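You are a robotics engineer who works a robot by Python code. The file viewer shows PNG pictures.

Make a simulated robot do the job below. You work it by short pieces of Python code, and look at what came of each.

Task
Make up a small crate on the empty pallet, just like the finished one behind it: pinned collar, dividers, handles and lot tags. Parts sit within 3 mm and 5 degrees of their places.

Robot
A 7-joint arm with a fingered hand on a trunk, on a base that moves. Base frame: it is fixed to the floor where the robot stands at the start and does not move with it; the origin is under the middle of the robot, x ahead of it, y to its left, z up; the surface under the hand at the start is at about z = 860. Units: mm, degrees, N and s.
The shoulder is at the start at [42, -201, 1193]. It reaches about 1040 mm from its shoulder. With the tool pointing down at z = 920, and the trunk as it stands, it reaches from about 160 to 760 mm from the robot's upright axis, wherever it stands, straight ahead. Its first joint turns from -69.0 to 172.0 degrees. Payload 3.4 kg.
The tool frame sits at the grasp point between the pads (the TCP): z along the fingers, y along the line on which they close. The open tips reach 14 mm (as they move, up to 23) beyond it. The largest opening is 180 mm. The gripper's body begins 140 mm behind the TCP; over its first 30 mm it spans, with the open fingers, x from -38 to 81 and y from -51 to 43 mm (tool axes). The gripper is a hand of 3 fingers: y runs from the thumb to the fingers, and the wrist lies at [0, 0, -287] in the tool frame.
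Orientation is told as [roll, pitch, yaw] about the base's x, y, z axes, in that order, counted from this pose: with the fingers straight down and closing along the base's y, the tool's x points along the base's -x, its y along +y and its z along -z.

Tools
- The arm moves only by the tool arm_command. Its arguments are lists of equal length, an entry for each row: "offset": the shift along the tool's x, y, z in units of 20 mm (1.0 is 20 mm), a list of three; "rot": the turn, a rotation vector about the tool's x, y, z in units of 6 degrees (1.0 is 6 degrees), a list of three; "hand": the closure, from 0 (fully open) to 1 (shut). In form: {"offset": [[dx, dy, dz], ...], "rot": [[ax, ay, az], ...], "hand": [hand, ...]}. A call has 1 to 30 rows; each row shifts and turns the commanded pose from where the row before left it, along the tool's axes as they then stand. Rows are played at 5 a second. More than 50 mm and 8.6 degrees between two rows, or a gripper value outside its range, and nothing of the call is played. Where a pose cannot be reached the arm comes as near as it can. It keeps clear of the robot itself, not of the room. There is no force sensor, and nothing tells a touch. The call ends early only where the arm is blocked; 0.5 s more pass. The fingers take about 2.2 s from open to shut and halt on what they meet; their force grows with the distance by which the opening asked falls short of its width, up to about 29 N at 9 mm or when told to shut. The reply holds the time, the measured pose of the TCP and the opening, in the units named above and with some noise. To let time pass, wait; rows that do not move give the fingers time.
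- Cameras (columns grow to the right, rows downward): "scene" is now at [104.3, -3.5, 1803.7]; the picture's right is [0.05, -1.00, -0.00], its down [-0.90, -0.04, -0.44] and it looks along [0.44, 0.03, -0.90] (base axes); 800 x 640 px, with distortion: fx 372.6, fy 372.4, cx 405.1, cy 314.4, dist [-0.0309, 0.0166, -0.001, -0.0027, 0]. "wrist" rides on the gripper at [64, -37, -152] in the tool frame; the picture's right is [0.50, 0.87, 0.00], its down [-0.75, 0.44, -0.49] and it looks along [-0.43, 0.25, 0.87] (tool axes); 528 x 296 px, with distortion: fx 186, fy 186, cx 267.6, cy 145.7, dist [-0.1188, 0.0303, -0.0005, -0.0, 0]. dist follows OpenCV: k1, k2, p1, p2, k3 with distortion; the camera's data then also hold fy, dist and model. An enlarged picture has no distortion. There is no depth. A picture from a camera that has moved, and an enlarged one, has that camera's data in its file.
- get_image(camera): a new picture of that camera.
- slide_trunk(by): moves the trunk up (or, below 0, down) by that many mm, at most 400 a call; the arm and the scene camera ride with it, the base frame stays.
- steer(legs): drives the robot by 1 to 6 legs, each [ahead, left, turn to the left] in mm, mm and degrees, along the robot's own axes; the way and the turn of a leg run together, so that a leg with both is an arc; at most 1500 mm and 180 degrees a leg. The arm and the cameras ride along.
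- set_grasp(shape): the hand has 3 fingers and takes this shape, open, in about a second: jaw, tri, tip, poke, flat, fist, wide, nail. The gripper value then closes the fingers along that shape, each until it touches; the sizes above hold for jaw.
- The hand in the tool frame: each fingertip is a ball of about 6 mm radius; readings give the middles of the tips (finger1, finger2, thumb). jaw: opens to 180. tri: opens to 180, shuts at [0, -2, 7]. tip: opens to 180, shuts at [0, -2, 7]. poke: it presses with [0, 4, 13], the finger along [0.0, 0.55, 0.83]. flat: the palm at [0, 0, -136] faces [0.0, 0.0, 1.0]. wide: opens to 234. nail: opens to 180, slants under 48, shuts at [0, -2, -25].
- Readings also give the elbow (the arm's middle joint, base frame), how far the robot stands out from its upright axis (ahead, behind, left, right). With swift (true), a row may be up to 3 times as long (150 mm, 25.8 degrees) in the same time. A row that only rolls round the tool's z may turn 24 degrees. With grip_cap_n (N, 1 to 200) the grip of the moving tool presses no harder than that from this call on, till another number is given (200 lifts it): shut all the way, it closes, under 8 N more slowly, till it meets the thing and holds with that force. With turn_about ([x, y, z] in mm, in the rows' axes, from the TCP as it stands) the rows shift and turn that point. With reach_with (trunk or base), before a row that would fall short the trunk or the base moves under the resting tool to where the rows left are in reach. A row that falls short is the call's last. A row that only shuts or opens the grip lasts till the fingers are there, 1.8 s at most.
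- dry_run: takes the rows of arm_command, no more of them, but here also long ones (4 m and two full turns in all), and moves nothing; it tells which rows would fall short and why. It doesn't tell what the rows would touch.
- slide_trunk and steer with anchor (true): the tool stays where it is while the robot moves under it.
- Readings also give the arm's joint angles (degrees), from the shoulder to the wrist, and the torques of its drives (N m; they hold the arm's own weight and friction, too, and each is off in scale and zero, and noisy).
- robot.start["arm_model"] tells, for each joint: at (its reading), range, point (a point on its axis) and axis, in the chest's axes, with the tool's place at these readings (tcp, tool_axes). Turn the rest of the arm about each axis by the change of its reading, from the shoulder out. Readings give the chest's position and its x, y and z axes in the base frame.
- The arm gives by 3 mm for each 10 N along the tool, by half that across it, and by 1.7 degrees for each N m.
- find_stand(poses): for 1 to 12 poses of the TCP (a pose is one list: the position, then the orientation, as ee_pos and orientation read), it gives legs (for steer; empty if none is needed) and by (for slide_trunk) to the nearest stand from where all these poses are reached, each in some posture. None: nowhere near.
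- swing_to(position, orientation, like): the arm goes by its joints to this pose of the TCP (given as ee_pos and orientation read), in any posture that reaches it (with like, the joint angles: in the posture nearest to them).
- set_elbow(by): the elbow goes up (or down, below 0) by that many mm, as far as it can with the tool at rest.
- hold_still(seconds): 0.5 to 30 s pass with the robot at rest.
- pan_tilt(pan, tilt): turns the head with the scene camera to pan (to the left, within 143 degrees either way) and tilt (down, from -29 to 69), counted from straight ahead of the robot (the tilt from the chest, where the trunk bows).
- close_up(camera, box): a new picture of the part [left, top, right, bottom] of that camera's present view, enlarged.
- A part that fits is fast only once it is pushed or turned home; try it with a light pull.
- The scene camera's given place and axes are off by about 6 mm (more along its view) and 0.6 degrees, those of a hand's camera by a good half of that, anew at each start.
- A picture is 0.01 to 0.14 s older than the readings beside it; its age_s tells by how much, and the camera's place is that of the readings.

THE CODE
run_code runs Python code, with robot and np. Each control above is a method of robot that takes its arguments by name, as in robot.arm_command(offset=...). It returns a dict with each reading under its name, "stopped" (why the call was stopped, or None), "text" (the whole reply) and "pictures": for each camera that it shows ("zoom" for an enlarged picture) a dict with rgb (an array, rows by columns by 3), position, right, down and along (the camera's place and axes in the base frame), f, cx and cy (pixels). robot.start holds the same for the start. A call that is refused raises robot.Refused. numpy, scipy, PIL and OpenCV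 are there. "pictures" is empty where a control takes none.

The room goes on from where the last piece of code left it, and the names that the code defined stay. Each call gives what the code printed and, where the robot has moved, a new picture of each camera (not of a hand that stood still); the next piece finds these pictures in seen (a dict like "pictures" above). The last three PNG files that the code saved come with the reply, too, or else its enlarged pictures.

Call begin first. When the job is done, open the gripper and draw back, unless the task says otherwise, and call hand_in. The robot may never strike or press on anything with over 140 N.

Request:
begin()

```text
The code runs in /workdir/runs/start0.
t: 0.0
ee_pos: [470.8, -111.0, 1209.1]
orientation: [0.1, 0.1, 0.0]
grip_width: 179.9
shape: jaw
fingertips: [[83.7, 47.6, 7.7], [-83.4, 48.2, 7.3], [0.5, -96.1, 6.6]]
joint angles: [119.1, 35.7, -78.8, 88.8, -68.6, 115.2, 149.9]
joint torques: [25.89, -1.87, 11.91, -2.61, 0.82, -0.14, -0.06]
elbow: [341.9, -399.3, 1336.7]
trunk travel left (down, up): [-300.0, 242.0]
robot x, y, heading: [0.3, -3.0, 0.2]
stands out: [583.0, 255.0, 238.0, 484.0]
chest position: [25.5, -4.8, 1193.8]
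chest axes: [[0.9972, 0.0003, -0.0753], [0.0, 1.0, 0.0037], [0.0753, -0.0037, 0.9972]]
head pan, tilt: [2.9, 64.0]
at 0 s; pictures: scene, wrist
```

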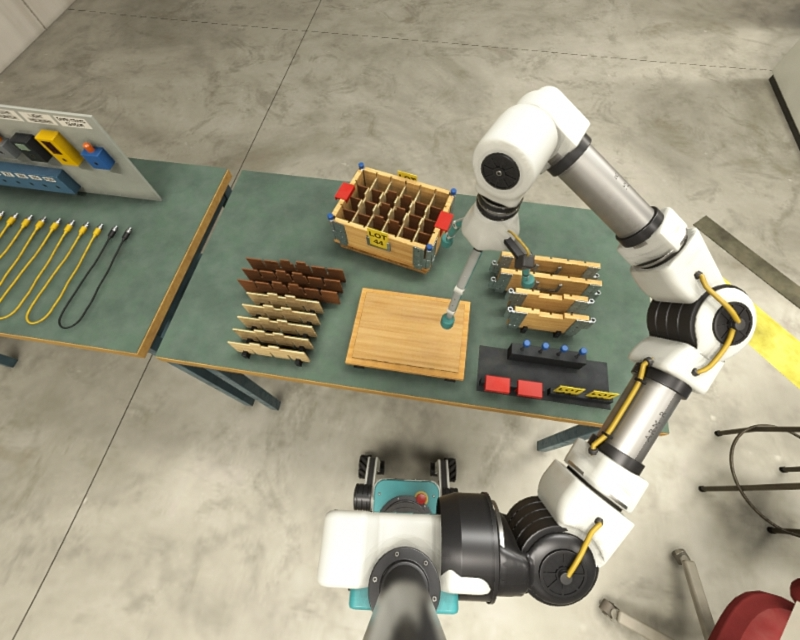

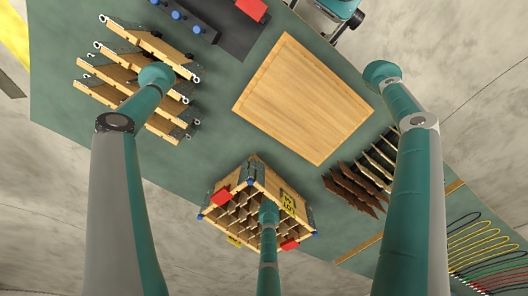

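```python
print(robot.start.keys())
print(robot.start['arm_model'])
for k,v in robot.start['pictures'].items():
    print(k,{a:(b if a!='rgb' else b.shape) for a,b in v.items()})
r=robot.close_up(camera='scene',box=[310,150,470,280])
print(r['text'])
r=robot.close_up(camera='scene',box=[470,235,630,415])
r=robot.close_up(camera='scene',box=[215,245,375,375])
```

```text
dict_keys(['stopped', 'text', 't', 'ee_pos', 'orientation', 'grip_width', 'shape', 'fingertips', 'joint angles', 'joint torques', 'elbow', 'trunk travel left (down, up)', 'robot x, y, heading', 'stands out', 'chest position', 'chest axes', 'head pan, tilt', 'pictures', 'arm_model'])
{'at': [119.06, 35.67, -78.82, 88.76, -68.61, 115.17, 149.89], 'range': [[-66.0, 170.0], [-23.0, 147.0], [-147.0, 147.0], [2.0, 144.0], [-164.0, 164.0], [-115.0, 115.0], [-172.0, 172.0]], 'point': [[15.9, -121.6, 0.8], [15.9, -196.5, 1.1], [97.7, -263.7, 47.2], [301.6, -394.8, 169.0], [371.8, -324.7, 233.1], [416.0, -101.7, 338.2], [420.2, -102.0, 283.3]], 'axis': [[-0.0003, -1.0, 0.0037], [0.4886, -0.0034, -0.8725], [0.7086, -0.5819, 0.3991], [-0.578, -0.1543, 0.8013], [0.4199, 0.7857, 0.4542], [-0.8623, 0.5014, -0.0702], [0.0775, -0.0064, -0.997]], 'slides': [False, False, False, False, False, False, False], 'tcp': [438.2, -103.5, 51.8], 'tool_axes': [[-0.997, -0.0002, -0.0775], [0.0003, 1.0, -0.0064], [0.0775, -0.0064, -0.997]]}
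scene {'position': array([ 104.3,   -3.5, 1803.7]), 'right': array([ 0.0504, -0.9987, -0.0039]), 'down': array([-0.899 , -0.0436, -0.4358]), 'along': array([ 0.4351,  0.0254, -0.9   ]), 'f': 372.6, 'cx': 405.1, 'cy': 314.4, 'fy': 372.4, 'dist': array([-0.0309,  0.0166, -0.001 , -0.0027,  0.    ]), 'model': 'radial', 'age_s': 0.118, 'rgb': (640, 800, 3)}
wrist {'position': array([ 405.2, -149.9, 1362.7]), 'right': array([-0.5009,  0.8654,  0.0023]), 'down': array([0.7542, 0.4353, 0.4916]), 'along': array([ 0.4244,  0.2481, -0.8708]), 'f': 186.0, 'cx': 267.6, 'cy': 145.7, 'fy': 186.0, 'dist': array([-0.1188,  0.0303, -0.0005, -0.    ,  0.    ]), 'model': 'radial', 'age_s': 0.101, 'rgb': (296, 528, 3)}
4.89 times; it has an f, cx and cy of its own
at 0 s; pictures: 002_zoom.png, 003_zoom.png, 004_zoom.png
```

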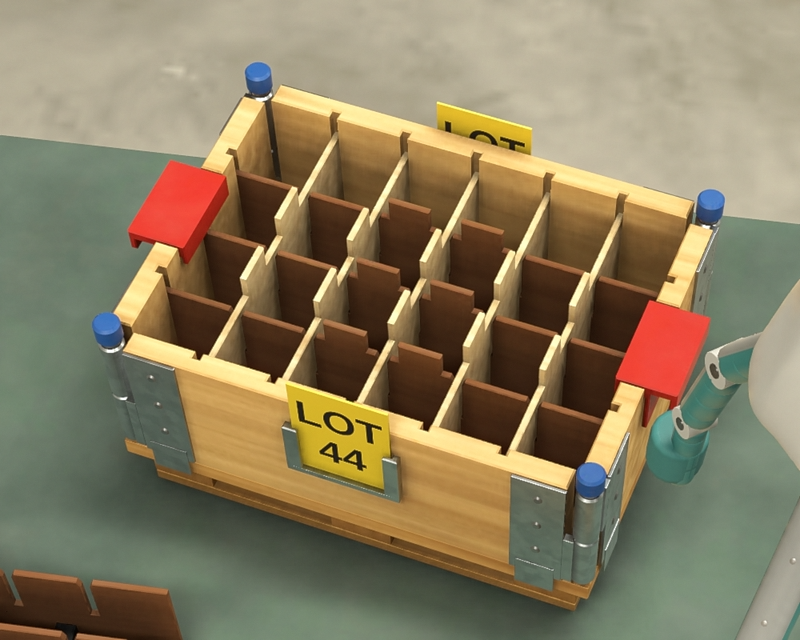

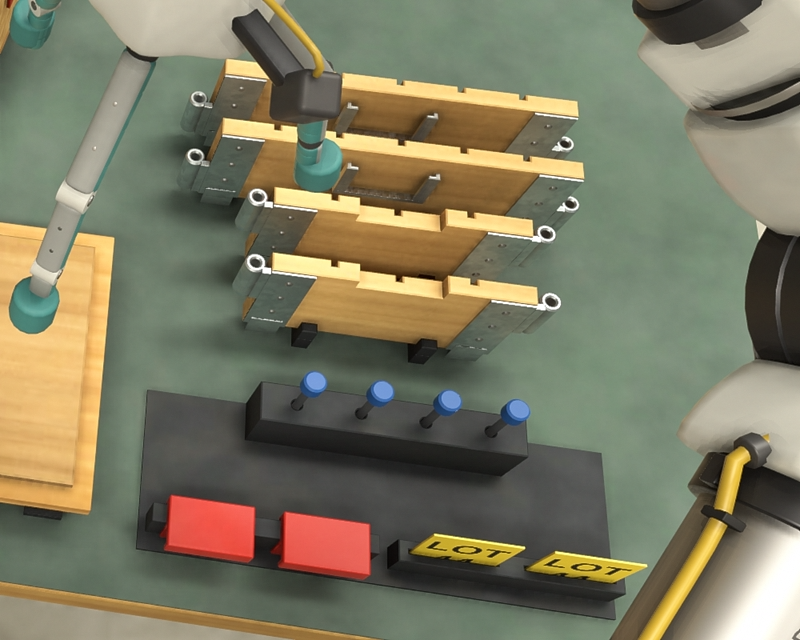

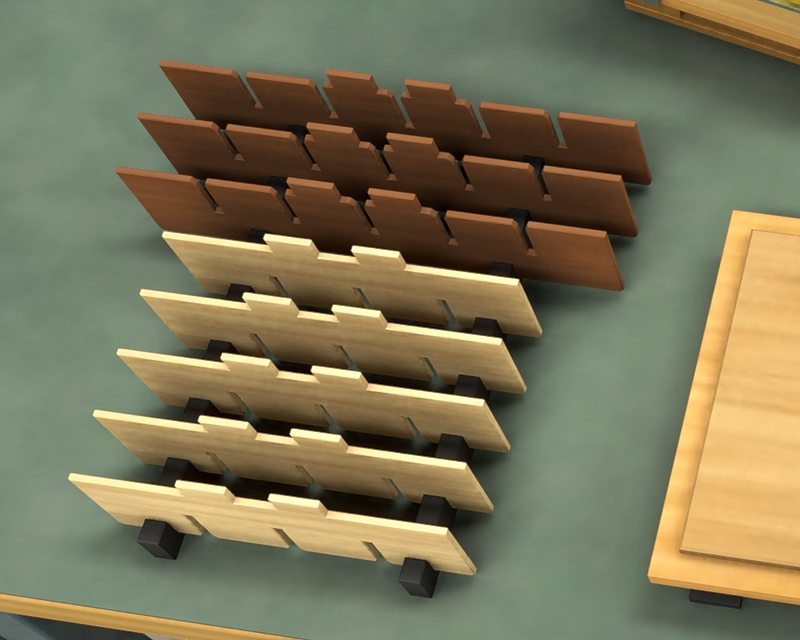

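```python
import cv2, os, pickle, time
from PIL import Image
from scipy.spatial.transform import Rotation as Rot
from scipy.optimize import least_squares
print(os.getcwd(), os.listdir('.'))
def zoom(cam,box):
    r=robot.close_up(camera=cam,box=[float(b) for b in box])
    return r['pictures']['zoom']
z=zoom('scene',[325,155,425,235])
print({a:(b if a!='rgb' else b.shape) for a,b in z.items()})
z=zoom('scene',[335,275,485,395])
z=zoom('wrist',[180,140,340,270])
print({a:(b if a!='rgb' else b.shape) for a,b in z.items()})
```

```text
/workdir/runs/start0 ['now.json', '.link', '.new', '.mark', '.shown', 'printed.txt', 'pics']
{'position': array([ 104.3,   -3.5, 1803.7]), 'right': array([ 0.0504, -0.9987, -0.0039]), 'down': array([-0.899 , -0.0436, -0.4358]), 'along': array([ 0.4351,  0.0254, -0.9   ]), 'f': 2954.8, 'cx': 637.9, 'cy': 1270.0, 'age_s': 0.118, 'rgb': (640, 800, 3)}
{'position': array([ 405.2, -149.9, 1362.7]), 'right': array([-0.5009,  0.8654,  0.0023]), 'down': array([0.7542, 0.4353, 0.4916]), 'along': array([ 0.4244,  0.2481, -0.8708]), 'f': 392.6, 'cx': 281.9, 'cy': 12.1, 'age_s': 0.101, 'rgb': (296, 528, 3)}
at 0 s; pictures: 005_zoom.png, 006_zoom.png, 007_zoom.png
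```

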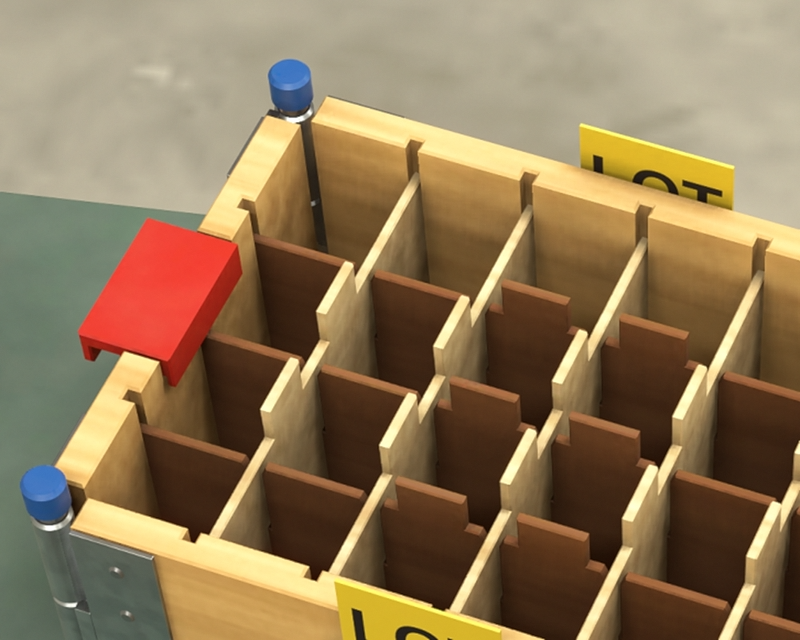

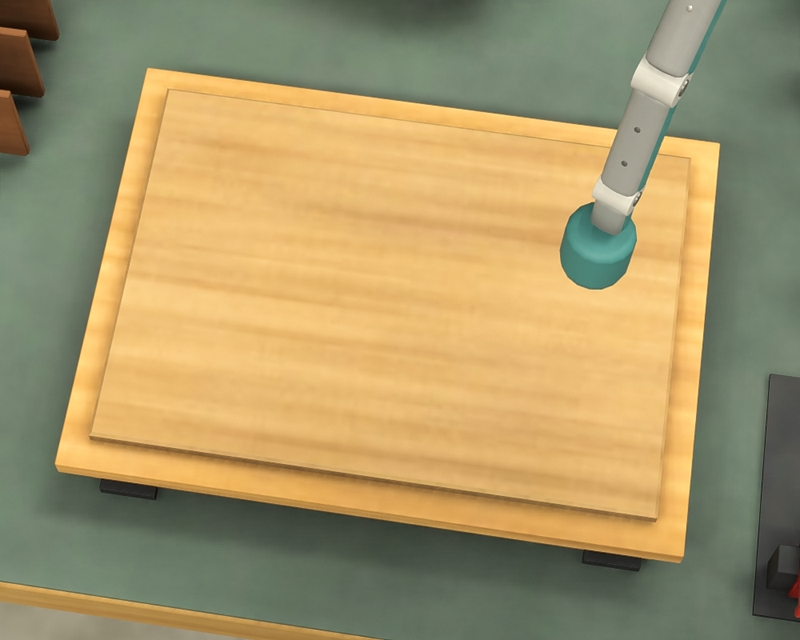

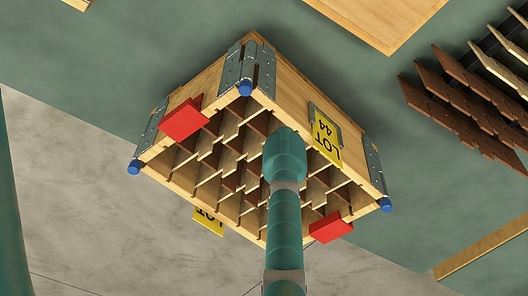

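```python
lib = r'''
import numpy as np, cv2, pickle, os
from PIL import Image, ImageDraw
from scipy.spatial.transform import Rotation as Rot
from scipy.optimize import least_squares
R0=np.diag([-1.,1.,-1.])
def o2R(o): return Rot.from_euler('xyz',o,degrees=True).as_matrix()@R0
def R2o(R): return Rot.from_matrix(R@R0).as_euler('xyz',degrees=True)
def camR(p): return np.array([p['right'],p['down'],p['along']],float).T
def Kof(p): return np.array([[p['f'],0,p['cx']],[0,p.get('fy',p['f']),p['cy']],[0,0,1.]])
def ray(p,uv):
    uv=np.array(uv,float).reshape(-1,1,2)
    n=cv2.undistortPoints(uv,Kof(p),np.array(p.get('dist',np.zeros(5)),float)).reshape(-1,2)
    d=np.c_[n,np.ones(len(n))]@camR(p).T
    return d/np.linalg.norm(d,axis=1,keepdims=True)
def onz(p,uv,z):
    d=ray(p,uv); o=np.array(p['position'],float)
    return o+d*((z-o[2])/d[:,2:3])
def proj(p,X):
    X=np.array(X,float).reshape(-1,3)
    c=(X-p['position'])@camR(p)
    x=c[:,0]/c[:,2]; y=c[:,1]/c[:,2]
    if 'dist' in p:
        k1,k2,p1,p2,k3=p['dist']; r2=x*x+y*y; s=1+k1*r2+k2*r2*r2+k3*r2**3
        x,y=x*s+2*p1*x*y+p2*(r2+2*x*x), y*s+p1*(r2+2*y*y)+2*p2*x*y
    return np.c_[p['f']*x+p['cx'],p.get('fy',p['f'])*y+p['cy']]
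def tri(obs):
    A=np.zeros((3,3));b=np.zeros(3)
    for p,uv in obs:
        d=ray(p,uv)[0];M=np.eye(3)-np.outer(d,d);A+=M;b+=M@p['position']
    X=np.linalg.solve(A,b)
    return X,[float(np.linalg.norm(np.cross(ray(p,uv)[0],X-p['position']))) for p,uv in obs]
'''
open('lib0.py','w').write(lib); exec(lib)
np.set_printoptions(precision=2,suppress=True,linewidth=160)
S=robot.start['pictures']['scene'];W=robot.start['pictures']['wrist']
for name,s,w in [('pal near left',(346,363),(375,112)),('pal near right',(464,380),(285,31)),('pal far right',(470,301),(232,109)),('pal far left',(362,288),(319,167)),
   ('pin nr',(431,249),(245,181)),('pin nl',(330,217),(316,233)),('pin fr',(453,191),(200,217))]:
    print(name,tri([(S,s),(W,w)]))
print(onz(S,[(160,358),(610,425),(240,172)],860))
print(os.listdir('pics'))
```

```text
pal near left (array([393.21, 162.88, 921.24]), [3.516022292188065, 3.5160222921881448])
pal near right (array([ 362.99, -130.9 ,  914.91]), [0.6673984172684024, 0.6673984172684588])
pal far right (array([ 573.45, -150.81,  928.22]), [2.40525964486681, 2.4052596448668964])
pal far left (array([606.14, 142.98, 921.15]), [0.8755701518115949, 0.8755701518116552])
pin nr (array([702.03, -40.95, 987.75]), [5.53000623441208, 5.530006234411847])
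pin nl (array([ 771.76,  237.21, 1010.1 ]), [0.021398223397019064, 0.021398223397164223])
pin fr (array([ 890.53,  -98.68, 1002.02]), [0.5679572351056428, 0.5679572351055012])
[[ 397.98  673.44  860.  ]
 [ 279.85 -501.57  860.  ]
 [1083.12  624.3   860.  ]]
['001_scene.png', '007_zoom.json', '004_zoom.png', '000_scene.png', '003_zoom.json', '005_zoom.png', '002_zoom.json', '000_wrist.json', '000_scene.json', '001_wrist.json', '007_zoom.png', '001_wrist.png', '000_wrist.png', '006_zoom.json', '006_zoom.png', '004_zoom.json', '003_zoom.png', '002_zoom.png', '005_zoom.json', '001_scene.json']
at 0 s; pictures: none, as the robot has not moved
```

```python
for i in range(5):
    r=robot.hold_still(seconds=0.5)
    print(r['t'],r['ee_pos'],r['orientation'],r['robot x, y, heading'],r['chest position'],r['joint angles'],r['joint torques'])
print(r['text'])
r=robot.arm_command(offset=[[0,0,-1.0]],rot=[[0,0,0]],hand=[0])
print(r['text']); print(r['pictures'].keys())
r=robot.arm_command(offset=[[0,0,0]],rot=[[0,0,0]],hand=[0])
print(r['ee_pos'],r['orientation'])
r=robot.get_image(camera='wrist'); print(r.keys(), r['text'])
```

```text
0.5 [471.2, -111.4, 1209.0] [0.1, 0.1, 0.0] [0.3, -3.0, 0.2] [25.5, -4.8, 1193.8] [119.0, 35.7, -78.8, 88.7, -68.6, 115.2, 149.8] [25.22, -1.25, 12.12, -2.78, 0.86, -0.1, -0.01]
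1.0 [471.1, -111.4, 1208.9] [0.1, 0.1, 0.0] [0.3, -3.0, 0.2] [25.5, -4.8, 1193.8] [119.0, 35.7, -78.8, 88.7, -68.6, 115.2, 149.8] [25.96, -1.8, 11.78, -2.53, 0.84, -0.07, -0.04]
1.5 [471.1, -111.4, 1208.9] [0.1, 0.1, 0.0] [0.3, -3.0, 0.2] [25.5, -4.8, 1193.8] [119.0, 35.7, -78.8, 88.7, -68.6, 115.2, 149.8] [25.72, -2.06, 11.7, -2.59, 0.84, -0.1, -0.04]
2.0 [471.1, -111.4, 1208.9] [0.1, 0.1, 0.0] [0.3, -3.0, 0.2] [25.5, -4.8, 1193.8] [119.0, 35.7, -78.8, 88.7, -68.6, 115.2, 149.8] [25.38, -1.99, 11.85, -2.49, 0.84, -0.06, 0.0]
2.5 [471.1, -111.4, 1208.9] [0.1, 0.1, 0.0] [0.3, -3.0, 0.2] [25.5, -4.8, 1193.8] [119.0, 35.7, -78.8, 88.7, -68.6, 115.2, 149.8] [25.98, -1.83, 12.03, -2.49, 0.83, -0.09, -0.07]
t: 2.5
ee_pos: [471.1, -111.4, 1208.9]
orientation: [0.1, 0.1, 0.0]
grip_width: 179.9
shape: jaw
fingertips: [[83.7, 47.6, 7.7], [-83.4, 48.2, 7.3], [0.5, -96.1, 6.6]]
joint angles: [119.0, 35.7, -78.8, 88.7, -68.6, 115.2, 149.8]
joint torques: [25.98, -1.83, 12.03, -2.49, 0.83, -0.09, -0.07]
elbow: [339.6, -400.7, 1337.2]
trunk travel left (down, up): [-300.0, 242.0]
robot x, y, heading: [0.3, -3.0, 0.2]
stands out: [583.0, 255.0, 238.0, 484.0]
chest position: [25.5, -4.8, 1193.8]
chest axes: [[0.9972, 0.0003, -0.0753], [0.0, 1.0, 0.0037], [0.0753, -0.0037, 0.9972]]
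head pan, tilt: [2.9, 64.0]
t: 4.0
ee_pos: [469.9, -111.1, 1231.3]
orientation: [0.1, 0.1, 0.0]
grip_width: 179.9
shape: jaw
fingertips: [[83.7, 47.6, 7.7], [-83.4, 48.2, 7.3], [0.5, -96.1, 6.6]]
joint angles: [122.3, 34.8, -81.2, 86.4, -66.5, 115.2, 148.7]
joint torques: [26.06, -2.21, 11.26, -3.33, 0.82, -0.06, -0.04]
elbow: [333.0, -394.0, 1357.6]
joints allow a turn about the tool's z of: [30.0, -320.0]
trunk travel left (down, up): [-300.0, 242.0]
robot x, y, heading: [0.3, -3.0, 0.2]
stands out: [581.0, 255.0, 238.0, 477.0]
chest position: [25.3, -5.0, 1195.5]
chest axes: [[0.9973, 0.0003, -0.0733], [0.0, 1.0, 0.0036], [0.0733, -0.0036, 0.9973]]
head pan, tilt: [2.9, 64.0]
dict_keys([])
[470.1, -111.3, 1231.3] [0.1, 0.1, 0.0]
dict_keys(['stopped', 'text', 'taken', 'pictures']) taken
at 4 s; pictures: scene, wrist
```

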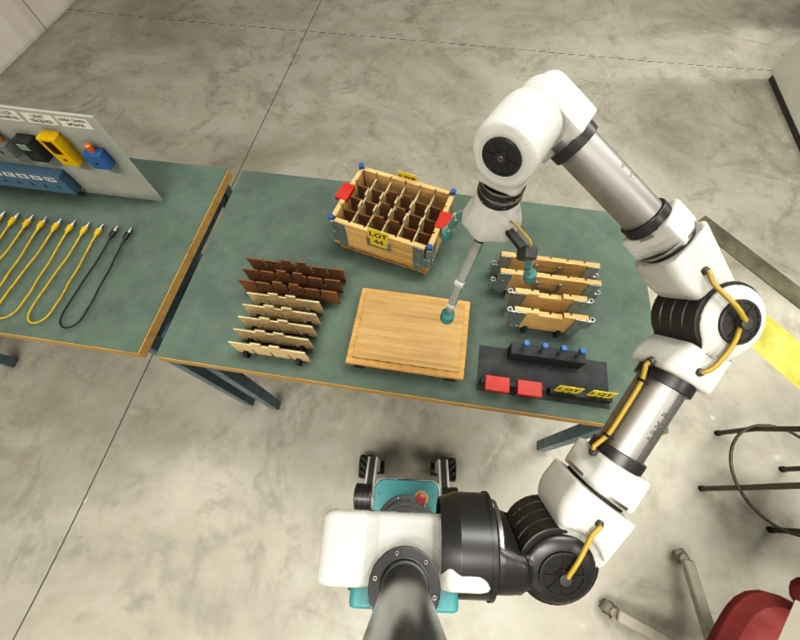

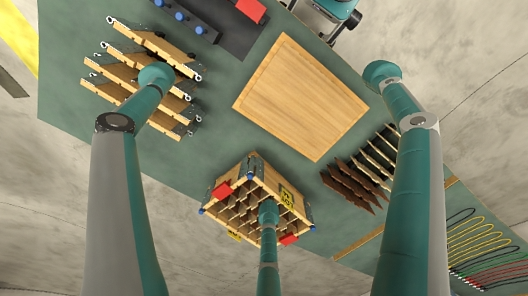

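```python
lib1 = r'''
class St: pass
def upd(r):
    if 'ee_pos' in r:
        st.r=r; st.p=np.array(r['ee_pos'],float); st.R=o2R(r['orientation'])
    if r.get('stopped'): print('STOPPED:',r['stopped'])
    return r
def send(poses,hand=None,**kw):
    """poses: list of (p,R) commanded"""
    r=None
    if hand is not None and np.isscalar(hand): st.hand=float(hand); hand=None
    for k in range(0,len(poses),30):
        off=[];rot=[];p,R=st.cp,st.cR
        for (q,Q) in poses[k:k+30]:
            off.append((R.T@(q-p)/20).tolist()); rot.append((Rot.from_matrix(R.T@Q).as_rotvec(degrees=True)/6).tolist()); p,R=np.array(q,float),Q
        h=[st.hand]*len(off) if hand is None else [float(x) for x in hand[k:k+30]]
        r=upd(robot.arm_command(offset=off,rot=rot,hand=h,**kw)); st.hand=h[-1]
        st.cp,st.cR=p,R
        if r['stopped']:
            print(r['text']); st.cp,st.cR=st.p.copy(),st.R.copy(); raise RuntimeError('stopped')
    return r
def interp(p0,Ra,p1,Rb,step=25,astep=6,ease=True):
    rv=Rot.from_matrix(Ra.T@Rb).as_rotvec()
    n=max(1,int(np.ceil(max(np.linalg.norm(p1-p0)/step,np.degrees(np.linalg.norm(rv))/astep)-1e-9)))
    if ease and n>=3:
        w=np.array([0.35,0.7]+[1]*(n-1)+[0.6,0.3]); s=np.cumsum(w)/w.sum()
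    else: s=np.arange(1,n+1)/n
    return [(p0+(p1-p0)*t, Ra@Rot.from_rotvec(rv*t).as_matrix()) for t in s]
def Ryaw(y,roll=0,pitch=0): return o2R([roll,pitch,y])
def cmove(p=None,R=None,step=25,astep=6,**kw):
    p=st.cp if p is None else np.array(p,float); R=st.cR if R is None else R
    return send(interp(st.cp,st.cR,p,R,step,astep),**kw)
def err(p,R): return np.array(p)-st.p, Rot.from_matrix(R@st.R.T).as_rotvec(degrees=True)
def goto(p=None,R=None,step=25,astep=6,fine=2,tol=0.3,atol=0.15,verbose=False,**kw):
    """move so that the measured pose is p,R (free air only)"""
    p=st.tp if p is None else np.array(p,float); R=st.tR if R is None else R
    st.tp,st.tR=p.copy(),R
    cmove(p,R,step,astep,**kw)
    for i in range(fine):
        e,a=err(p,R)
        if verbose: print(' e',e,a)
        if np.abs(e).max()<tol and np.abs(a).max()<atol: break
        if np.linalg.norm(e)>8: print('large error',e); break
        send([(st.cp+e,Rot.from_rotvec(a,degrees=True).as_matrix()@st.cR)])
    if verbose: print(' e',*err(p,R))
def turn_to(p,y0,y1,step=25,astep=8,**kw):
    """go to p with yaw sweeping from y0 to y1 (any size)"""
    p=np.array(p,float)
    n=max(2,int(np.ceil(max(np.linalg.norm(p-st.cp)/step,abs(y1-y0)/astep))))
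    w=np.array([0.35,0.7]+[1]*(n-1)+[0.6,0.3]); s=np.cumsum(w)/w.sum()
    p0=st.cp.copy(); st.tp,st.tR=p.copy(),Ryaw(y1)
    return send([(p0+(p-p0)*t,Ryaw(y0+(y1-y0)*t)) for t in s],**kw)
def stat():
    r=st.r; print('pos',st.p,'ori',r['orientation'],'meas-cmd',st.p-st.cp,'w',r['grip_width'],'J',r['joint angles'],'T',r['joint torques'])
def tag(p):
    p=dict(p); p['tp']=st.p.copy(); p['tR']=st.R.copy(); p['rd']={k:v for k,v in st.r.items() if k not in('pictures','text')}; return p
def img(cam):
    return tag(list(robot.get_image(camera=cam)['pictures'].values())[0])
def zoom(cam,box):
    p=tag(robot.close_up(camera=cam,box=[float(b) for b in box])['pictures']['zoom']); p['cam']=cam; return p
def save(a,name):
    Image.fromarray(np.ascontiguousarray(a['rgb'] if isinstance(a,dict) else a)).save(name)
'''
open('lib1.py','w').write(lib1); exec(lib1)
st=St(); st.hand=0.
upd(robot.hold_still(seconds=0.5)); st.cp=st.p.copy(); st.cR=st.R.copy()
t=time.time()
turn_to([480,-20,1130],0,90); stat(); print(time.time()-t)
goto([480,-20,1130],Ryaw(90),fine=4,verbose=True); stat()
t=time.time(); w=img('wrist'); print(time.time()-t)
t=time.time(); z=zoom('wrist',[132,74,396,222]); print(time.time()-t)
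print(st.r['text'])
```

```text
pos [ 479.6  -19.6 1130. ] ori [0.1, 0.0, 90.1] meas-cmd [-0.4  0.4  0. ] w 179.9 J [118.1, 26.7, -88.9, 90.5, -68.4, 101.7, 66.1] T [27.21, -0.19, 13.11, -2.68, 0.96, -0.05, -0.02]
3.122168779373169
 e [ 0.8 -0.1 -0.3] [ 0.  -0.1 -0.1]
 e [ 0.2 -0.1  1.4] [ 0.1  0.3 -0.1]
 e [0.5 1.  0.1] [ 0.1 -0.3  0. ]
 e [ 0.1 -1.2 -0.4] [0.  0.3 0.4]
 e [-1.6  1.3  0.3] [-0.1  0.1  0. ]
pos [ 481.6  -21.3 1129.7] ori [-0.1, -0.1, 90.0] meas-cmd [ 0.  -0.9 -1.1] w 179.9 J [118.0, 27.0, -88.7, 90.6, -68.6, 101.5, 65.9] T [26.91, -0.31, 13.05, -2.79, 0.82, -0.1, -0.09]
1.8406405448913574
0.9064798355102539
t: 11.4
ee_pos: [481.6, -21.3, 1129.7]
orientation: [-0.1, -0.1, 90.0]
grip_width: 179.9
shape: jaw
fingertips: [[83.7, 47.6, 7.7], [-83.4, 48.2, 7.3], [0.5, -96.1, 6.6]]
joint angles: [118.0, 27.0, -88.7, 90.6, -68.6, 101.5, 65.9]
joint torques: [26.91, -0.31, 13.05, -2.79, 0.82, -0.1, -0.09]
elbow: [368.0, -345.3, 1336.7]
joints allow a turn about the tool's z of: [110.0, -240.0]
trunk travel left (down, up): [-300.0, 242.0]
robot x, y, heading: [0.3, -3.0, 0.2]
stands out: [591.0, 255.0, 238.0, 421.0]
chest position: [28.0, -3.8, 1191.8]
chest axes: [[0.9971, 0.0002, -0.0766], [0.0, 1.0, 0.0032], [0.0766, -0.0031, 0.9971]]
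head pan, tilt: [2.9, 64.0]
at 11 s; pictures: scene, wrist, 025_zoom.png
```

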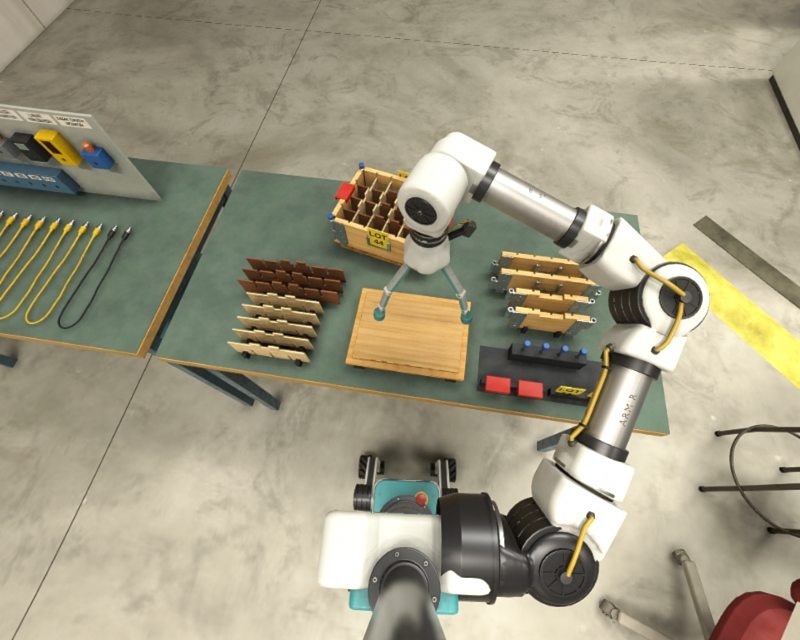

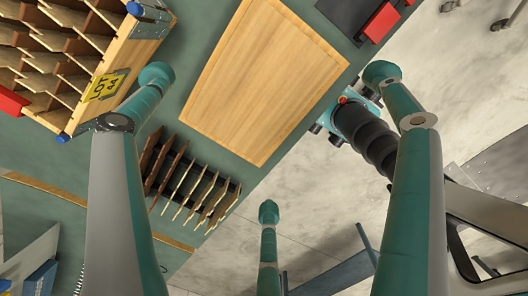

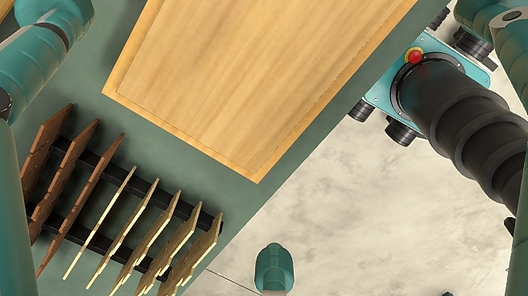

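```python
def d(): 
    return np.r_[st.p-st.cp, Rot.from_matrix(st.R@st.cR.T).as_rotvec(degrees=True)]
for i in range(3):
    upd(robot.hold_still(seconds=1)); print('hold',st.r['t'],d())
for i in range(3):
    send([(st.cp,st.cR)]); print('zero',st.r['t'],d())
for ax in range(3):
  for s in [0.5,0.5,0.5,0.5,-0.5,-0.5,-0.5,-0.5]:
    e=np.zeros(3);e[ax]=s
    send([(st.cp+e,st.cR)]); print(ax,s,st.r['t'],st.p,d(),st.r['chest position'])
```

```text
hold 12.4 [-0.1 -0.8 -1.1 -0.1 -0.3 -0.2]
hold 13.4 [-0.1 -0.8 -1.1 -0.2 -0.3 -0.2]
hold 14.4 [-0.1 -0.8 -1.1 -0.2 -0.3 -0.2]
zero 14.7 [-0.1 -0.8 -1.1 -0.2 -0.3 -0.2]
zero 15.0 [-0.1 -0.8 -1.1 -0.2 -0.3 -0.2]
zero 15.3 [-0.1 -0.8 -1.1 -0.1 -0.3 -0.2]
0 0.5 15.6 [ 481.5  -21.2 1129.7] [-0.6 -0.8 -1.1 -0.2 -0.3 -0.2] [27.9, -3.8, 1191.8]
0 0.5 15.9 [ 481.5  -21.2 1129.7] [-1.1 -0.8 -1.1 -0.2 -0.3 -0.2] [27.9, -3.8, 1191.8]
0 0.5 16.5 [ 482.3  -20.  1130.4] [-0.8  0.4 -0.4 -0.1 -0.3 -0.2] [27.9, -3.8, 1191.8]
0 0.5 16.7 [ 482.3  -20.  1130.3] [-1.3  0.4 -0.5 -0.2 -0.3 -0.2] [27.9, -3.8, 1191.8]
0 -0.5 17.0 [ 482.3  -20.  1130.2] [-0.8  0.4 -0.6 -0.2 -0.3 -0.2] [27.9, -3.8, 1191.8]
0 -0.5 17.3 [ 482.2  -20.  1130.3] [-0.4  0.4 -0.5 -0.2 -0.3 -0.2] [27.9, -3.8, 1191.8]
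0 -0.5 17.6 [ 479.8  -21.1 1131.1] [-2.3 -0.7  0.3 -0.2 -0.3 -0.2] [27.8, -3.8, 1191.8]
0 -0.5 17.9 [ 479.4  -21.3 1130.9] [-2.2 -0.9  0.1 -0.1 -0.3 -0.2] [27.9, -3.8, 1191.8]
1 0.5 18.6 [ 481.4  -18.7 1129.1] [-0.2  1.2 -1.7 -0.2 -0.3 -0.2] [27.9, -3.7, 1191.8]
1 0.5 18.8 [ 481.4  -18.7 1129. ] [-0.2  0.7 -1.8 -0.2 -0.3 -0.2] [27.9, -3.8, 1191.8]
1 0.5 19.4 [ 481.4  -18.4 1129.3] [-0.2  0.5 -1.5 -0.2 -0.3 -0.2] [27.9, -3.7, 1191.8]
1 0.5 19.7 [ 481.4  -18.5 1129.4] [-0.2 -0.1 -1.4 -0.1 -0.3 -0.2] [27.9, -3.8, 1191.8]
1 -0.5 20.0 [ 481.4  -18.5 1129.4] [-0.2  0.4 -1.4 -0.2 -0.3 -0.2] [27.9, -3.7, 1191.8]
1 -0.5 20.6 [ 480.4  -19.7 1130.4] [-1.2 -0.3 -0.4 -0.1 -0.3 -0.2] [27.9, -3.8, 1191.8]
1 -0.5 21.3 [ 480.6  -20.7 1130.7] [-1.  -0.8 -0.1 -0.2 -0.3 -0.2] [27.9, -3.7, 1191.8]
1 -0.5 21.6 [ 480.6  -20.7 1130.8] [-1.  -0.3  0.  -0.1 -0.3 -0.2] [27.9, -3.7, 1191.8]
2 0.5 22.2 [ 482.   -21.2 1130.4] [ 0.4 -0.8 -0.9 -0.1 -0.3 -0.2] [27.9, -3.8, 1191.8]
2 0.5 22.5 [ 481.9  -21.2 1130.3] [ 0.3 -0.8 -1.5 -0.1 -0.3 -0.2] [27.9, -3.8, 1191.8]
2 0.5 22.8 [ 481.1  -21.5 1130.4] [-0.5 -1.1 -1.9 -0.1 -0.3 -0.2] [27.9, -3.7, 1191.8]
2 0.5 23.3 [ 481.8  -21.  1131.9] [ 0.2 -0.6 -0.9 -0.1 -0.3 -0.2] [27.9, -3.7, 1191.8]
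2 -0.5 23.5 [ 481.7  -21.  1132. ] [ 0.1 -0.6 -0.3 -0.1 -0.3 -0.2] [27.9, -3.8, 1191.8]
2 -0.5 24.2 [ 480.5  -21.2 1131.5] [-1.1 -0.8 -0.3 -0.2 -0.3 -0.2] [27.9, -3.8, 1191.8]
2 -0.5 24.4 [ 480.5  -21.2 1131.4] [-1.1 -0.8  0.1 -0.2 -0.3 -0.2] [27.9, -3.7, 1191.8]
2 -0.5 25.0 [ 481.6  -21.6 1130. ] [ 0.  -1.2 -0.8 -0.2 -0.3 -0.2] [27.9, -3.8, 1191.8]
at 25 s; pictures: scene, wrist
```

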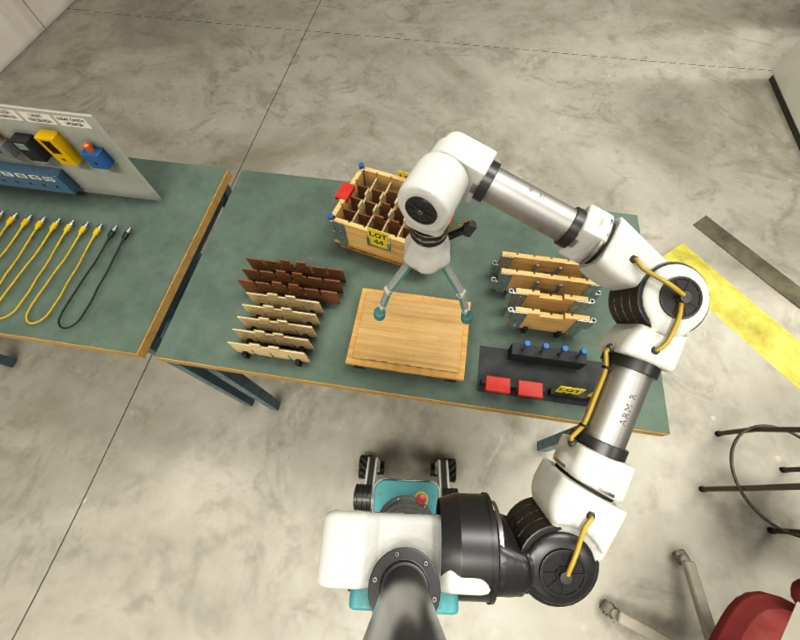

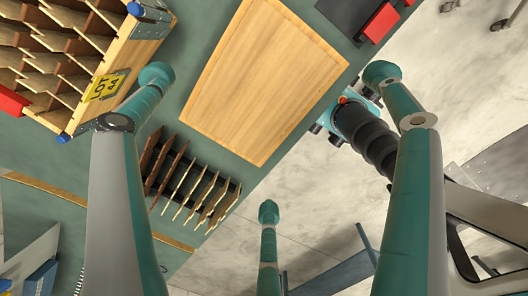

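```python
def gray(p): return cv2.cvtColor(p['rgb'],cv2.COLOR_RGB2GRAY).astype(np.float32)
def shift(a,b):
    M=np.eye(2,3,dtype=np.float32)
    s,_=cv2.phaseCorrelate(a,b); M[:,2]=s
    try: cc,M=cv2.findTransformECC(a,b,M,cv2.MOTION_TRANSLATION,(3,100,1e-6),None,3)
    except Exception as e: pass
    return M[:,2]
box=[370,295,394,325]
z0=zoom('scene',[365,295,405,327]); save(z0,'a.png')
print(z0['f'])
p0=st.p.copy(); c0=st.cp.copy()
def tipc(z):
    a=z['rgb'].astype(float); m=np.clip((a[...,1]-a[...,0]+10)/30,0,1); m[:300]=0
    ys,xs=np.mgrid[:a.shape[0],:a.shape[1]]
    return np.array([(m*xs).sum(),(m*ys).sum()])/m.sum()
def patch(z): return gray(z)[250:600,100:500]
w0=zoom('wrist',[206,128,294,178])
for ax in range(2):
  for s in [0.5,0.5,0.5,0.5,-0.5,-0.5,-0.5,-0.5]:
    e=np.zeros(3);e[ax]=s
    send([(st.cp+e,st.cR)]); w=zoom('wrist',[206,128,294,178])
    sh=shift(gray(w0),gray(w))
    X=onz(w0,[(264,148)],915)[0]; X2=onz(w0,[(264-sh[0],148-sh[1])],915)[0]
    print(ax,'cmd',st.cp-c0,'read',st.p-p0,'cam',w['position']-w0['position'],'seen',X2-X)
save(w,'b.png')
```

```text
5720.5
0 cmd [0.5 0.  0. ] read [ 0.   0.  -0.1] cam [ 0.   0.  -0.2] seen [ 0.26 -0.72  0.  ]
0 cmd [1. 0. 0.] read [ 0.   0.  -0.1] cam [ 0.  -0.1 -0.2] seen [ 0.24 -0.71  0.  ]
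0 cmd [1.5 0.  0. ] read [ 0.2  1.3 -0.2] cam [ 0.8 -0.2  0.4] seen [ 0.3  -0.24  0.  ]
0 cmd [2. 0. 0.] read [ 0.2  1.3 -0.1] cam [ 0.8 -0.2  0.5] seen [0.16 0.66 0.  ]
0 cmd [1.5 0.  0. ] read [ 0.4  1.1 -0.2] cam [ 1.  -0.3  0.5] seen [0.36 0.47 0.  ]
0 cmd [1. 0. 0.] read [ 0.4  2.1 -0.3] cam [ 0.3  0.4 -0.6] seen [0.55 0.11 0.  ]
0 cmd [0.5 0.  0. ] read [-0.6  0.5 -0.5] cam [ 0.  -1.3 -1.1] seen [ 0.52 -0.85  0.  ]
0 cmd [0. 0. 0.] read [-1.8  1.   0.9] cam [-1.4 -0.2  0. ] seen [-0.41 -0.16  0.  ]
1 cmd [0.  0.5 0. ] read [-1.8  1.1  0.9] cam [-1.4 -0.1  0. ] seen [-0.6  -0.26  0.  ]
1 cmd [0. 1. 0.] read [-1.4  1.3 -0.1] cam [-1.8 -0.1 -0.2] seen [-0.48  0.39  0.  ]
1 cmd [0.  1.5 0. ] read [-1.4  1.4 -0.1] cam [-1.8  0.  -0.2] seen [-0.5   0.35  0.  ]
1 cmd [0. 2. 0.] read [0.3 1.9 0.3] cam [-0.1  1.4 -0.6] seen [-0.36  1.03  0.  ]
1 cmd [0.  1.5 0. ] read [0.4 2.4 0.3] cam [-0.1  1.9 -0.6] seen [-0.25  1.6   0.  ]
1 cmd [0. 1. 0.] read [0.4 2.4 0.3] cam [-0.1  1.9 -0.6] seen [-0.28  1.61  0.  ]
1 cmd [0.  0.5 0. ] read [-2.5  1.2 -0.1] cam [-2.  -0.7 -0.2] seen [-0.76  0.49  0.  ]
1 cmd [0. 0. 0.] read [-2.5  1.2  0. ] cam [-1.9 -0.6 -0.2] seen [-0.95  0.31  0.  ]
at 31 s; pictures: scene, wrist, a.png, b.png
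```

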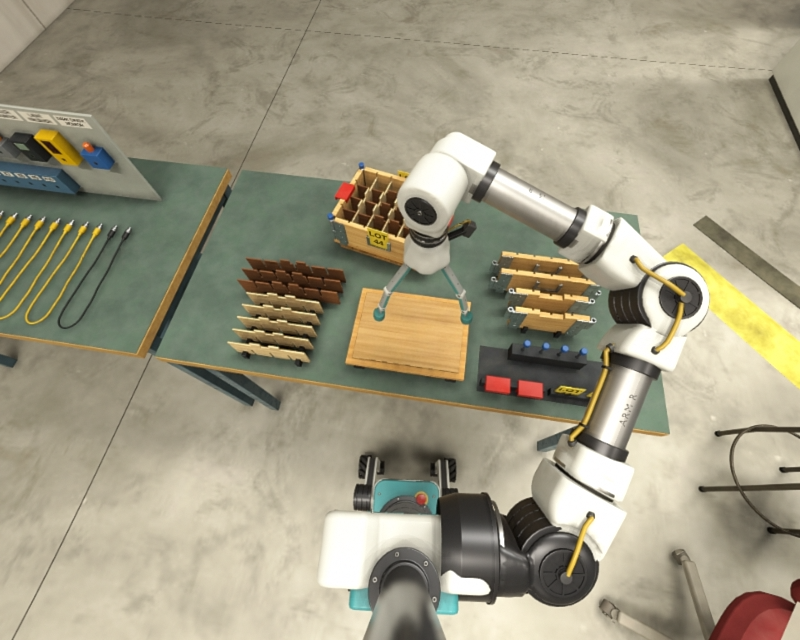

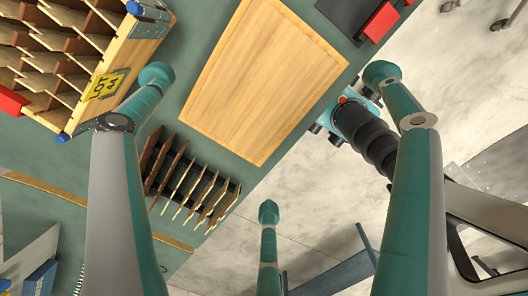

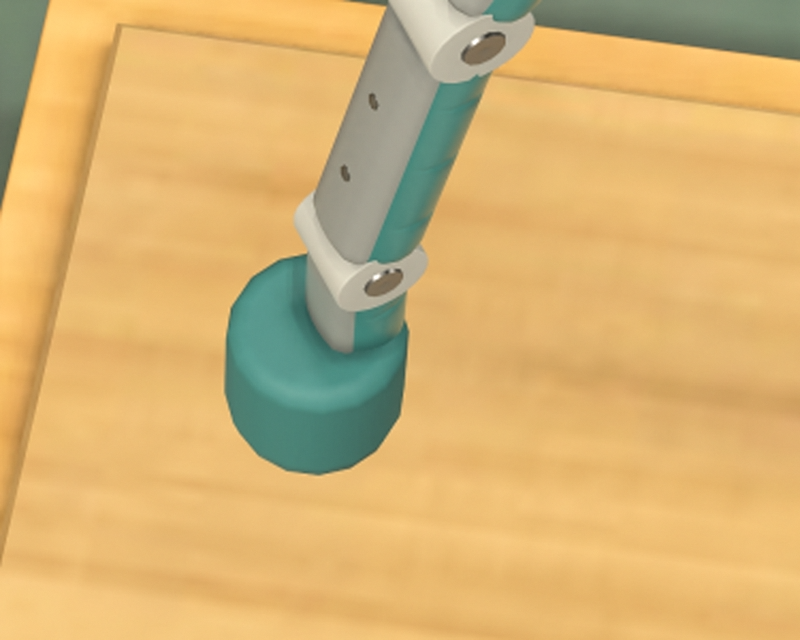

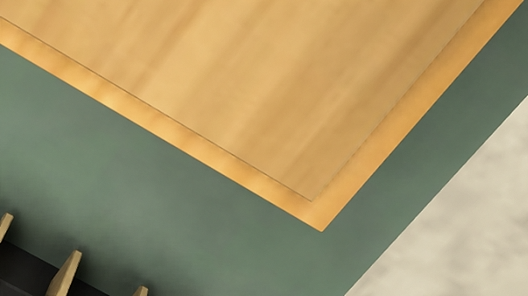

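```python
w0=zoom('wrist',[206,128,294,178]); X0=onz(w0,[(300,180)],915)[0]
Tc=None
for s in [[2,0,0],[0,0,0],[2,0,0],[0,2,0],[0,2,0],[0,0,2],[-2,0,0],[-2,0,0],[0,-2,0],[0,-2,0],[0,0,-2]]:
    send([(st.cp+np.array(s),st.cR)]*3); w=zoom('wrist',[206,128,294,178])
    a=gray(w0)[110:250,220:380]; b=gray(w)[110:250,220:380]
    sh=shift(a,b)
    X=onz(w,[(300+sh[0],180+sh[1])],915)[0]
    print(s,'m-c',d(),'resid',X-X0,'cam in tool',st.R.T@(w['position']-st.p),'cam in cmd',st.cR.T@(w['position']-st.cp), Rot.from_matrix(camR(w)@camR(w0).T).as_rotvec(degrees=True))
```

```text
[2, 0, 0] m-c [-1.4 -0.3 -0.3 -0.2 -0.3 -0.2] resid [2.03 1.97 0.  ] cam in tool [  63.1   -38.47 -152.13] cam in cmd [  62.99  -36.05 -152.25] [ 0.05  0.03 -0.06]
[0, 0, 0] m-c [-1.4 -0.3 -0.5 -0.2 -0.3 -0.2] resid [1.81 1.78 0.  ] cam in tool [  63.1   -38.57 -152.13] cam in cmd [  62.99  -36.15 -152.05] [ 0.05  0.03 -0.05]
[2, 0, 0] m-c [-1.3  1.2 -0.1 -0.2 -0.3 -0.2] resid [2.19 0.33 0.  ] cam in tool [  65.9   -37.16 -150.94] cam in cmd [  64.29  -34.84 -151.25] [ 0.05 -0.02 -0.13]
[0, 2, 0] m-c [-0.4 -0.3 -1.4 -0.2 -0.3 -0.2] resid [1.98 2.57 0.  ] cam in tool [  62.9   -37.77 -152.73] cam in cmd [  62.8   -36.35 -151.75] [ 0.09 -0.05  0.04]
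[0, 2, 0] m-c [-0.4  0.6 -2.  -0.2 -0.3 -0.2] resid [1.96 2.18 0.  ] cam in tool [  64.5   -37.17 -154.04] cam in cmd [  63.49  -35.74 -152.45] [ 0.02 -0.1  -0.09]
[0, 0, 2] m-c [ 0.5 -0.6  0.8 -0.1 -0.3 -0.2] resid [0.9  1.49 0.  ] cam in tool [  63.83  -35.77 -152.15] cam in cmd [  64.29  -35.24 -153.25] [-0.02 -0.1  -0.05]
[-2, 0, 0] m-c [-0.1 -1.9 -0.9 -0.1 -0.3 -0.2] resid [1.25 1.6  0.  ] cam in tool [  62.53  -37.07 -152.94] cam in cmd [  64.29  -35.94 -152.35] [-0.01 -0.03 -0.02]
[-2, 0, 0] m-c [ 0.5  0.   0.  -0.1 -0.3 -0.2] resid [0.14 2.34 0.  ] cam in tool [  65.33  -35.67 -152.25] cam in cmd [  65.19  -35.14 -152.55] [ 0.11 -0.01 -0.08]
[0, -2, 0] m-c [-0.1 -0.2  0.2 -0.1 -0.3 -0.2] resid [-0.05  2.78  0.  ] cam in tool [  63.74  -35.86 -150.55] cam in cmd [  63.79  -34.75 -151.05] [ 0.11  0.08 -0.13]
[0, -2, 0] m-c [-0.6 -1.6 -1.1 -0.1 -0.3 -0.2] resid [0.84 0.89 0.  ] cam in tool [  63.73  -36.07 -152.65] cam in cmd [  65.19  -34.44 -151.85] [-0.   -0.04 -0.05]
[0, 0, -2] m-c [-0.6 -1.  -0.5 -0.2 -0.3 -0.2] resid [0.75 2.84 0.  ] cam in tool [  63.4   -36.37 -152.74] cam in cmd [  63.99  -34.74 -152.65] [ 0.04 -0.03 -0.11]
at 39 s; pictures: scene, wrist, 111_zoom.png, 113_zoom.png, 115_zoom.png
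```

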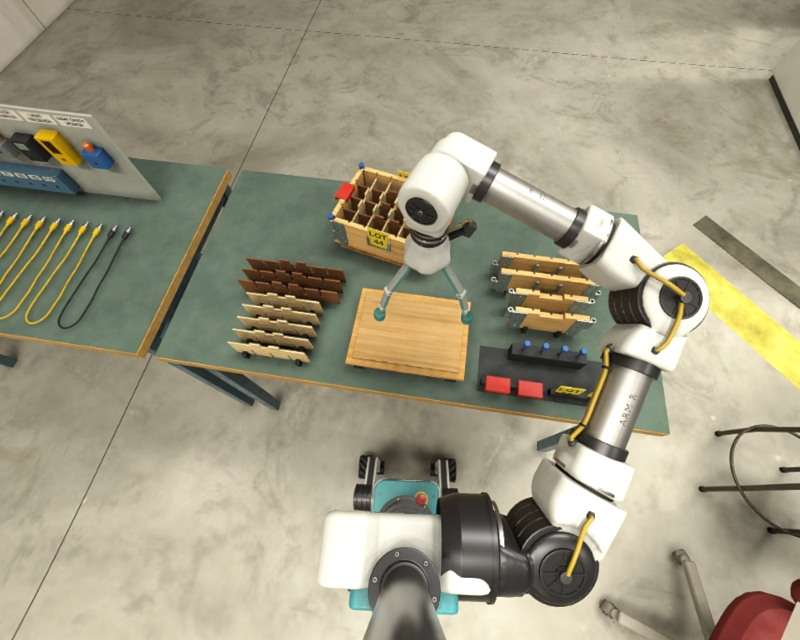

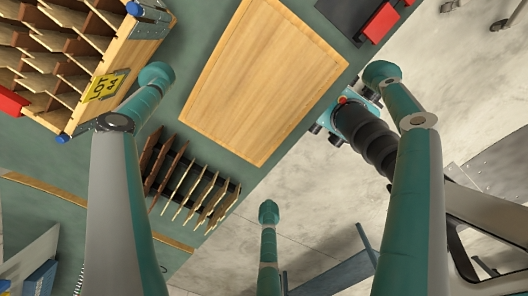

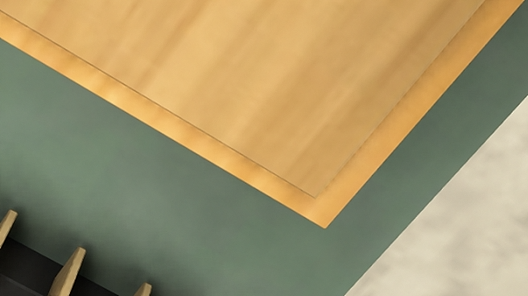

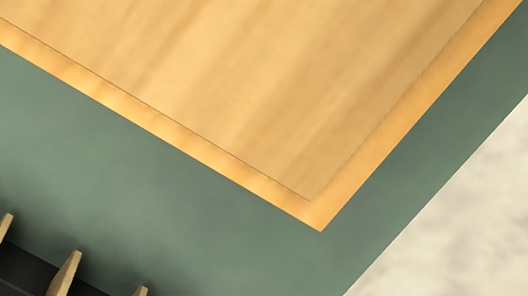

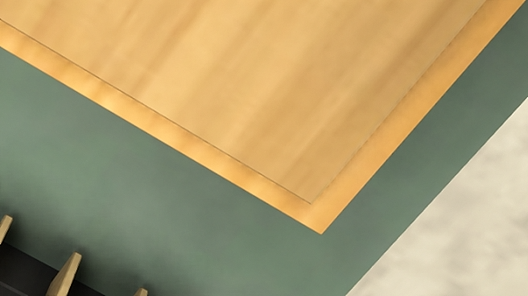

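```python
lib2=r'''
SZ={'wrist':(528,296),'scene':(800,640)}
def stitch(zs,F):
    lo=np.array([1e9,1e9]);hi=-lo
    for z in zs:
        h,w=z['rgb'].shape[:2]
        lo=np.minimum(lo,[(0-z['cx'])/z['f'],(0-z['cy'])/z['f']]); hi=np.maximum(hi,[(w-1-z['cx'])/z['f'],(h-1-z['cy'])/z['f']])
    W,H=((hi-lo)*F+1).astype(int); cx,cy=-lo*F
    acc=np.zeros((H,W,3),np.float32);wt=np.zeros((H,W),np.float32)
    for z in zs:
        h,w=z['rgb'].shape[:2]; s=F/z['f']
        M=np.array([[s,0,cx-s*z['cx']],[0,s,cy-s*z['cy']]])
        yy,xx=np.mgrid[:h,:w]; m=np.clip(np.minimum(np.minimum(xx,w-1-xx),np.minimum(yy,h-1-yy))-1,0,12).astype(np.float32)
        mm=cv2.warpAffine(m,M,(W,H),flags=cv2.INTER_LINEAR)
        acc+=cv2.warpAffine(z['rgb'],M,(W,H),flags=cv2.INTER_CUBIC).astype(np.float32)*mm[...,None]; wt+=mm
    p={k:v for k,v in zs[0].items() if k!='rgb'}
    p.update(f=float(F),cx=float(cx),cy=float(cy),rgb=np.clip(acc/np.maximum(wt,1e-6)[...,None],0,255).astype(np.uint8),valid=wt>0.5)
    return p
def mosaic(cam,box=None,k=3,F=None):
    W,H=SZ[cam]
    if box is None: box=[0,0,W,H]
    box=[max(0,box[0]),max(0,box[1]),min(W,box[2]),min(H,box[3])]
    tw,th=W/k,H/k
    def axis(a,b,t,L):
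        n=max(1,int(np.ceil((b-a-t)/(t*0.93)-1e-6))+1)
        if n==1: return [min(max(0,(a+b-t)/2),L-t)]
        return list(np.linspace(a,b-t,n))
    zs=[zoom(cam,[x,y,x+tw,y+th]) for y in axis(box[1],box[3],th,H) for x in axis(box[0],box[2],tw,W)]
    if F is None: F=max(z['f'] for z in zs)
    return stitch(zs,F)
def crop(p,box,s=1):
    x0,y0,x1,y1=box
    M=np.array([[s,0,-s*x0],[0,s,-s*y0]],float)
    q=dict(p); q['rgb']=cv2.warpAffine(p['rgb'],M,(int((x1-x0)*s),int((y1-y0)*s)),flags=cv2.INTER_CUBIC); q.pop('valid',None)
    q['f']=p['f']*s; q['cx']=(p['cx']-x0)*s; q['cy']=(p['cy']-y0)*s
    return q
def campose(cam):
    if cam=='wrist':
        p=dict(robot.start['pictures']['wrist']); Rc=np.array([[0.5,0.866,0],[-0.754,0.435,-0.492],[-0.426,0.246,0.871]]).T
        R=st.R@Rc; p.update(position=st.p+st.R@np.array([64,-37,-152.]),right=R[:,0],down=R[:,1],along=R[:,2]); return p
    return img('scene')
def look(cam,X,k=5,m=4,F=None,p=None):
    p=campose(cam) if p is None else p
    uv=proj(p,X)
    return mosaic(cam,[uv[:,0].min()-m,uv[:,1].min()-m,uv[:,0].max()+m,uv[:,1].max()+m],k,F)
def boxpts(a,b): return np.array([[x,y,z] for x in(a[0],b[0]) for y in(a[1],b[1]) for z in(a[2],b[2])],float)
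'''
open('lib2.py','w').write(lib2); exec(lib2)
V={}
cmove([470,-370,1060],Ryaw(90)); stat()
t=time.time(); V['w1']=mosaic('wrist',[60,0,470,296],k=3.5); print(time.time()-t, V['w1']['rgb'].shape); save(V['w1'],'a.png')
```

```text
pos [ 468.8 -369.8 1060.1] ori [-0.1, -0.1, 90.0] meas-cmd [-1.2  0.2  0.1] w 179.9 J [112.9, 71.5, -89.8, 99.0, -81.4, 106.8, 28.7] T [19.62, -4.89, 13.28, -1.41, 0.74, -0.1, -0.01]
10.841341733932495 (1123, 1582, 3)
at 43 s; pictures: scene, wrist, a.png
```

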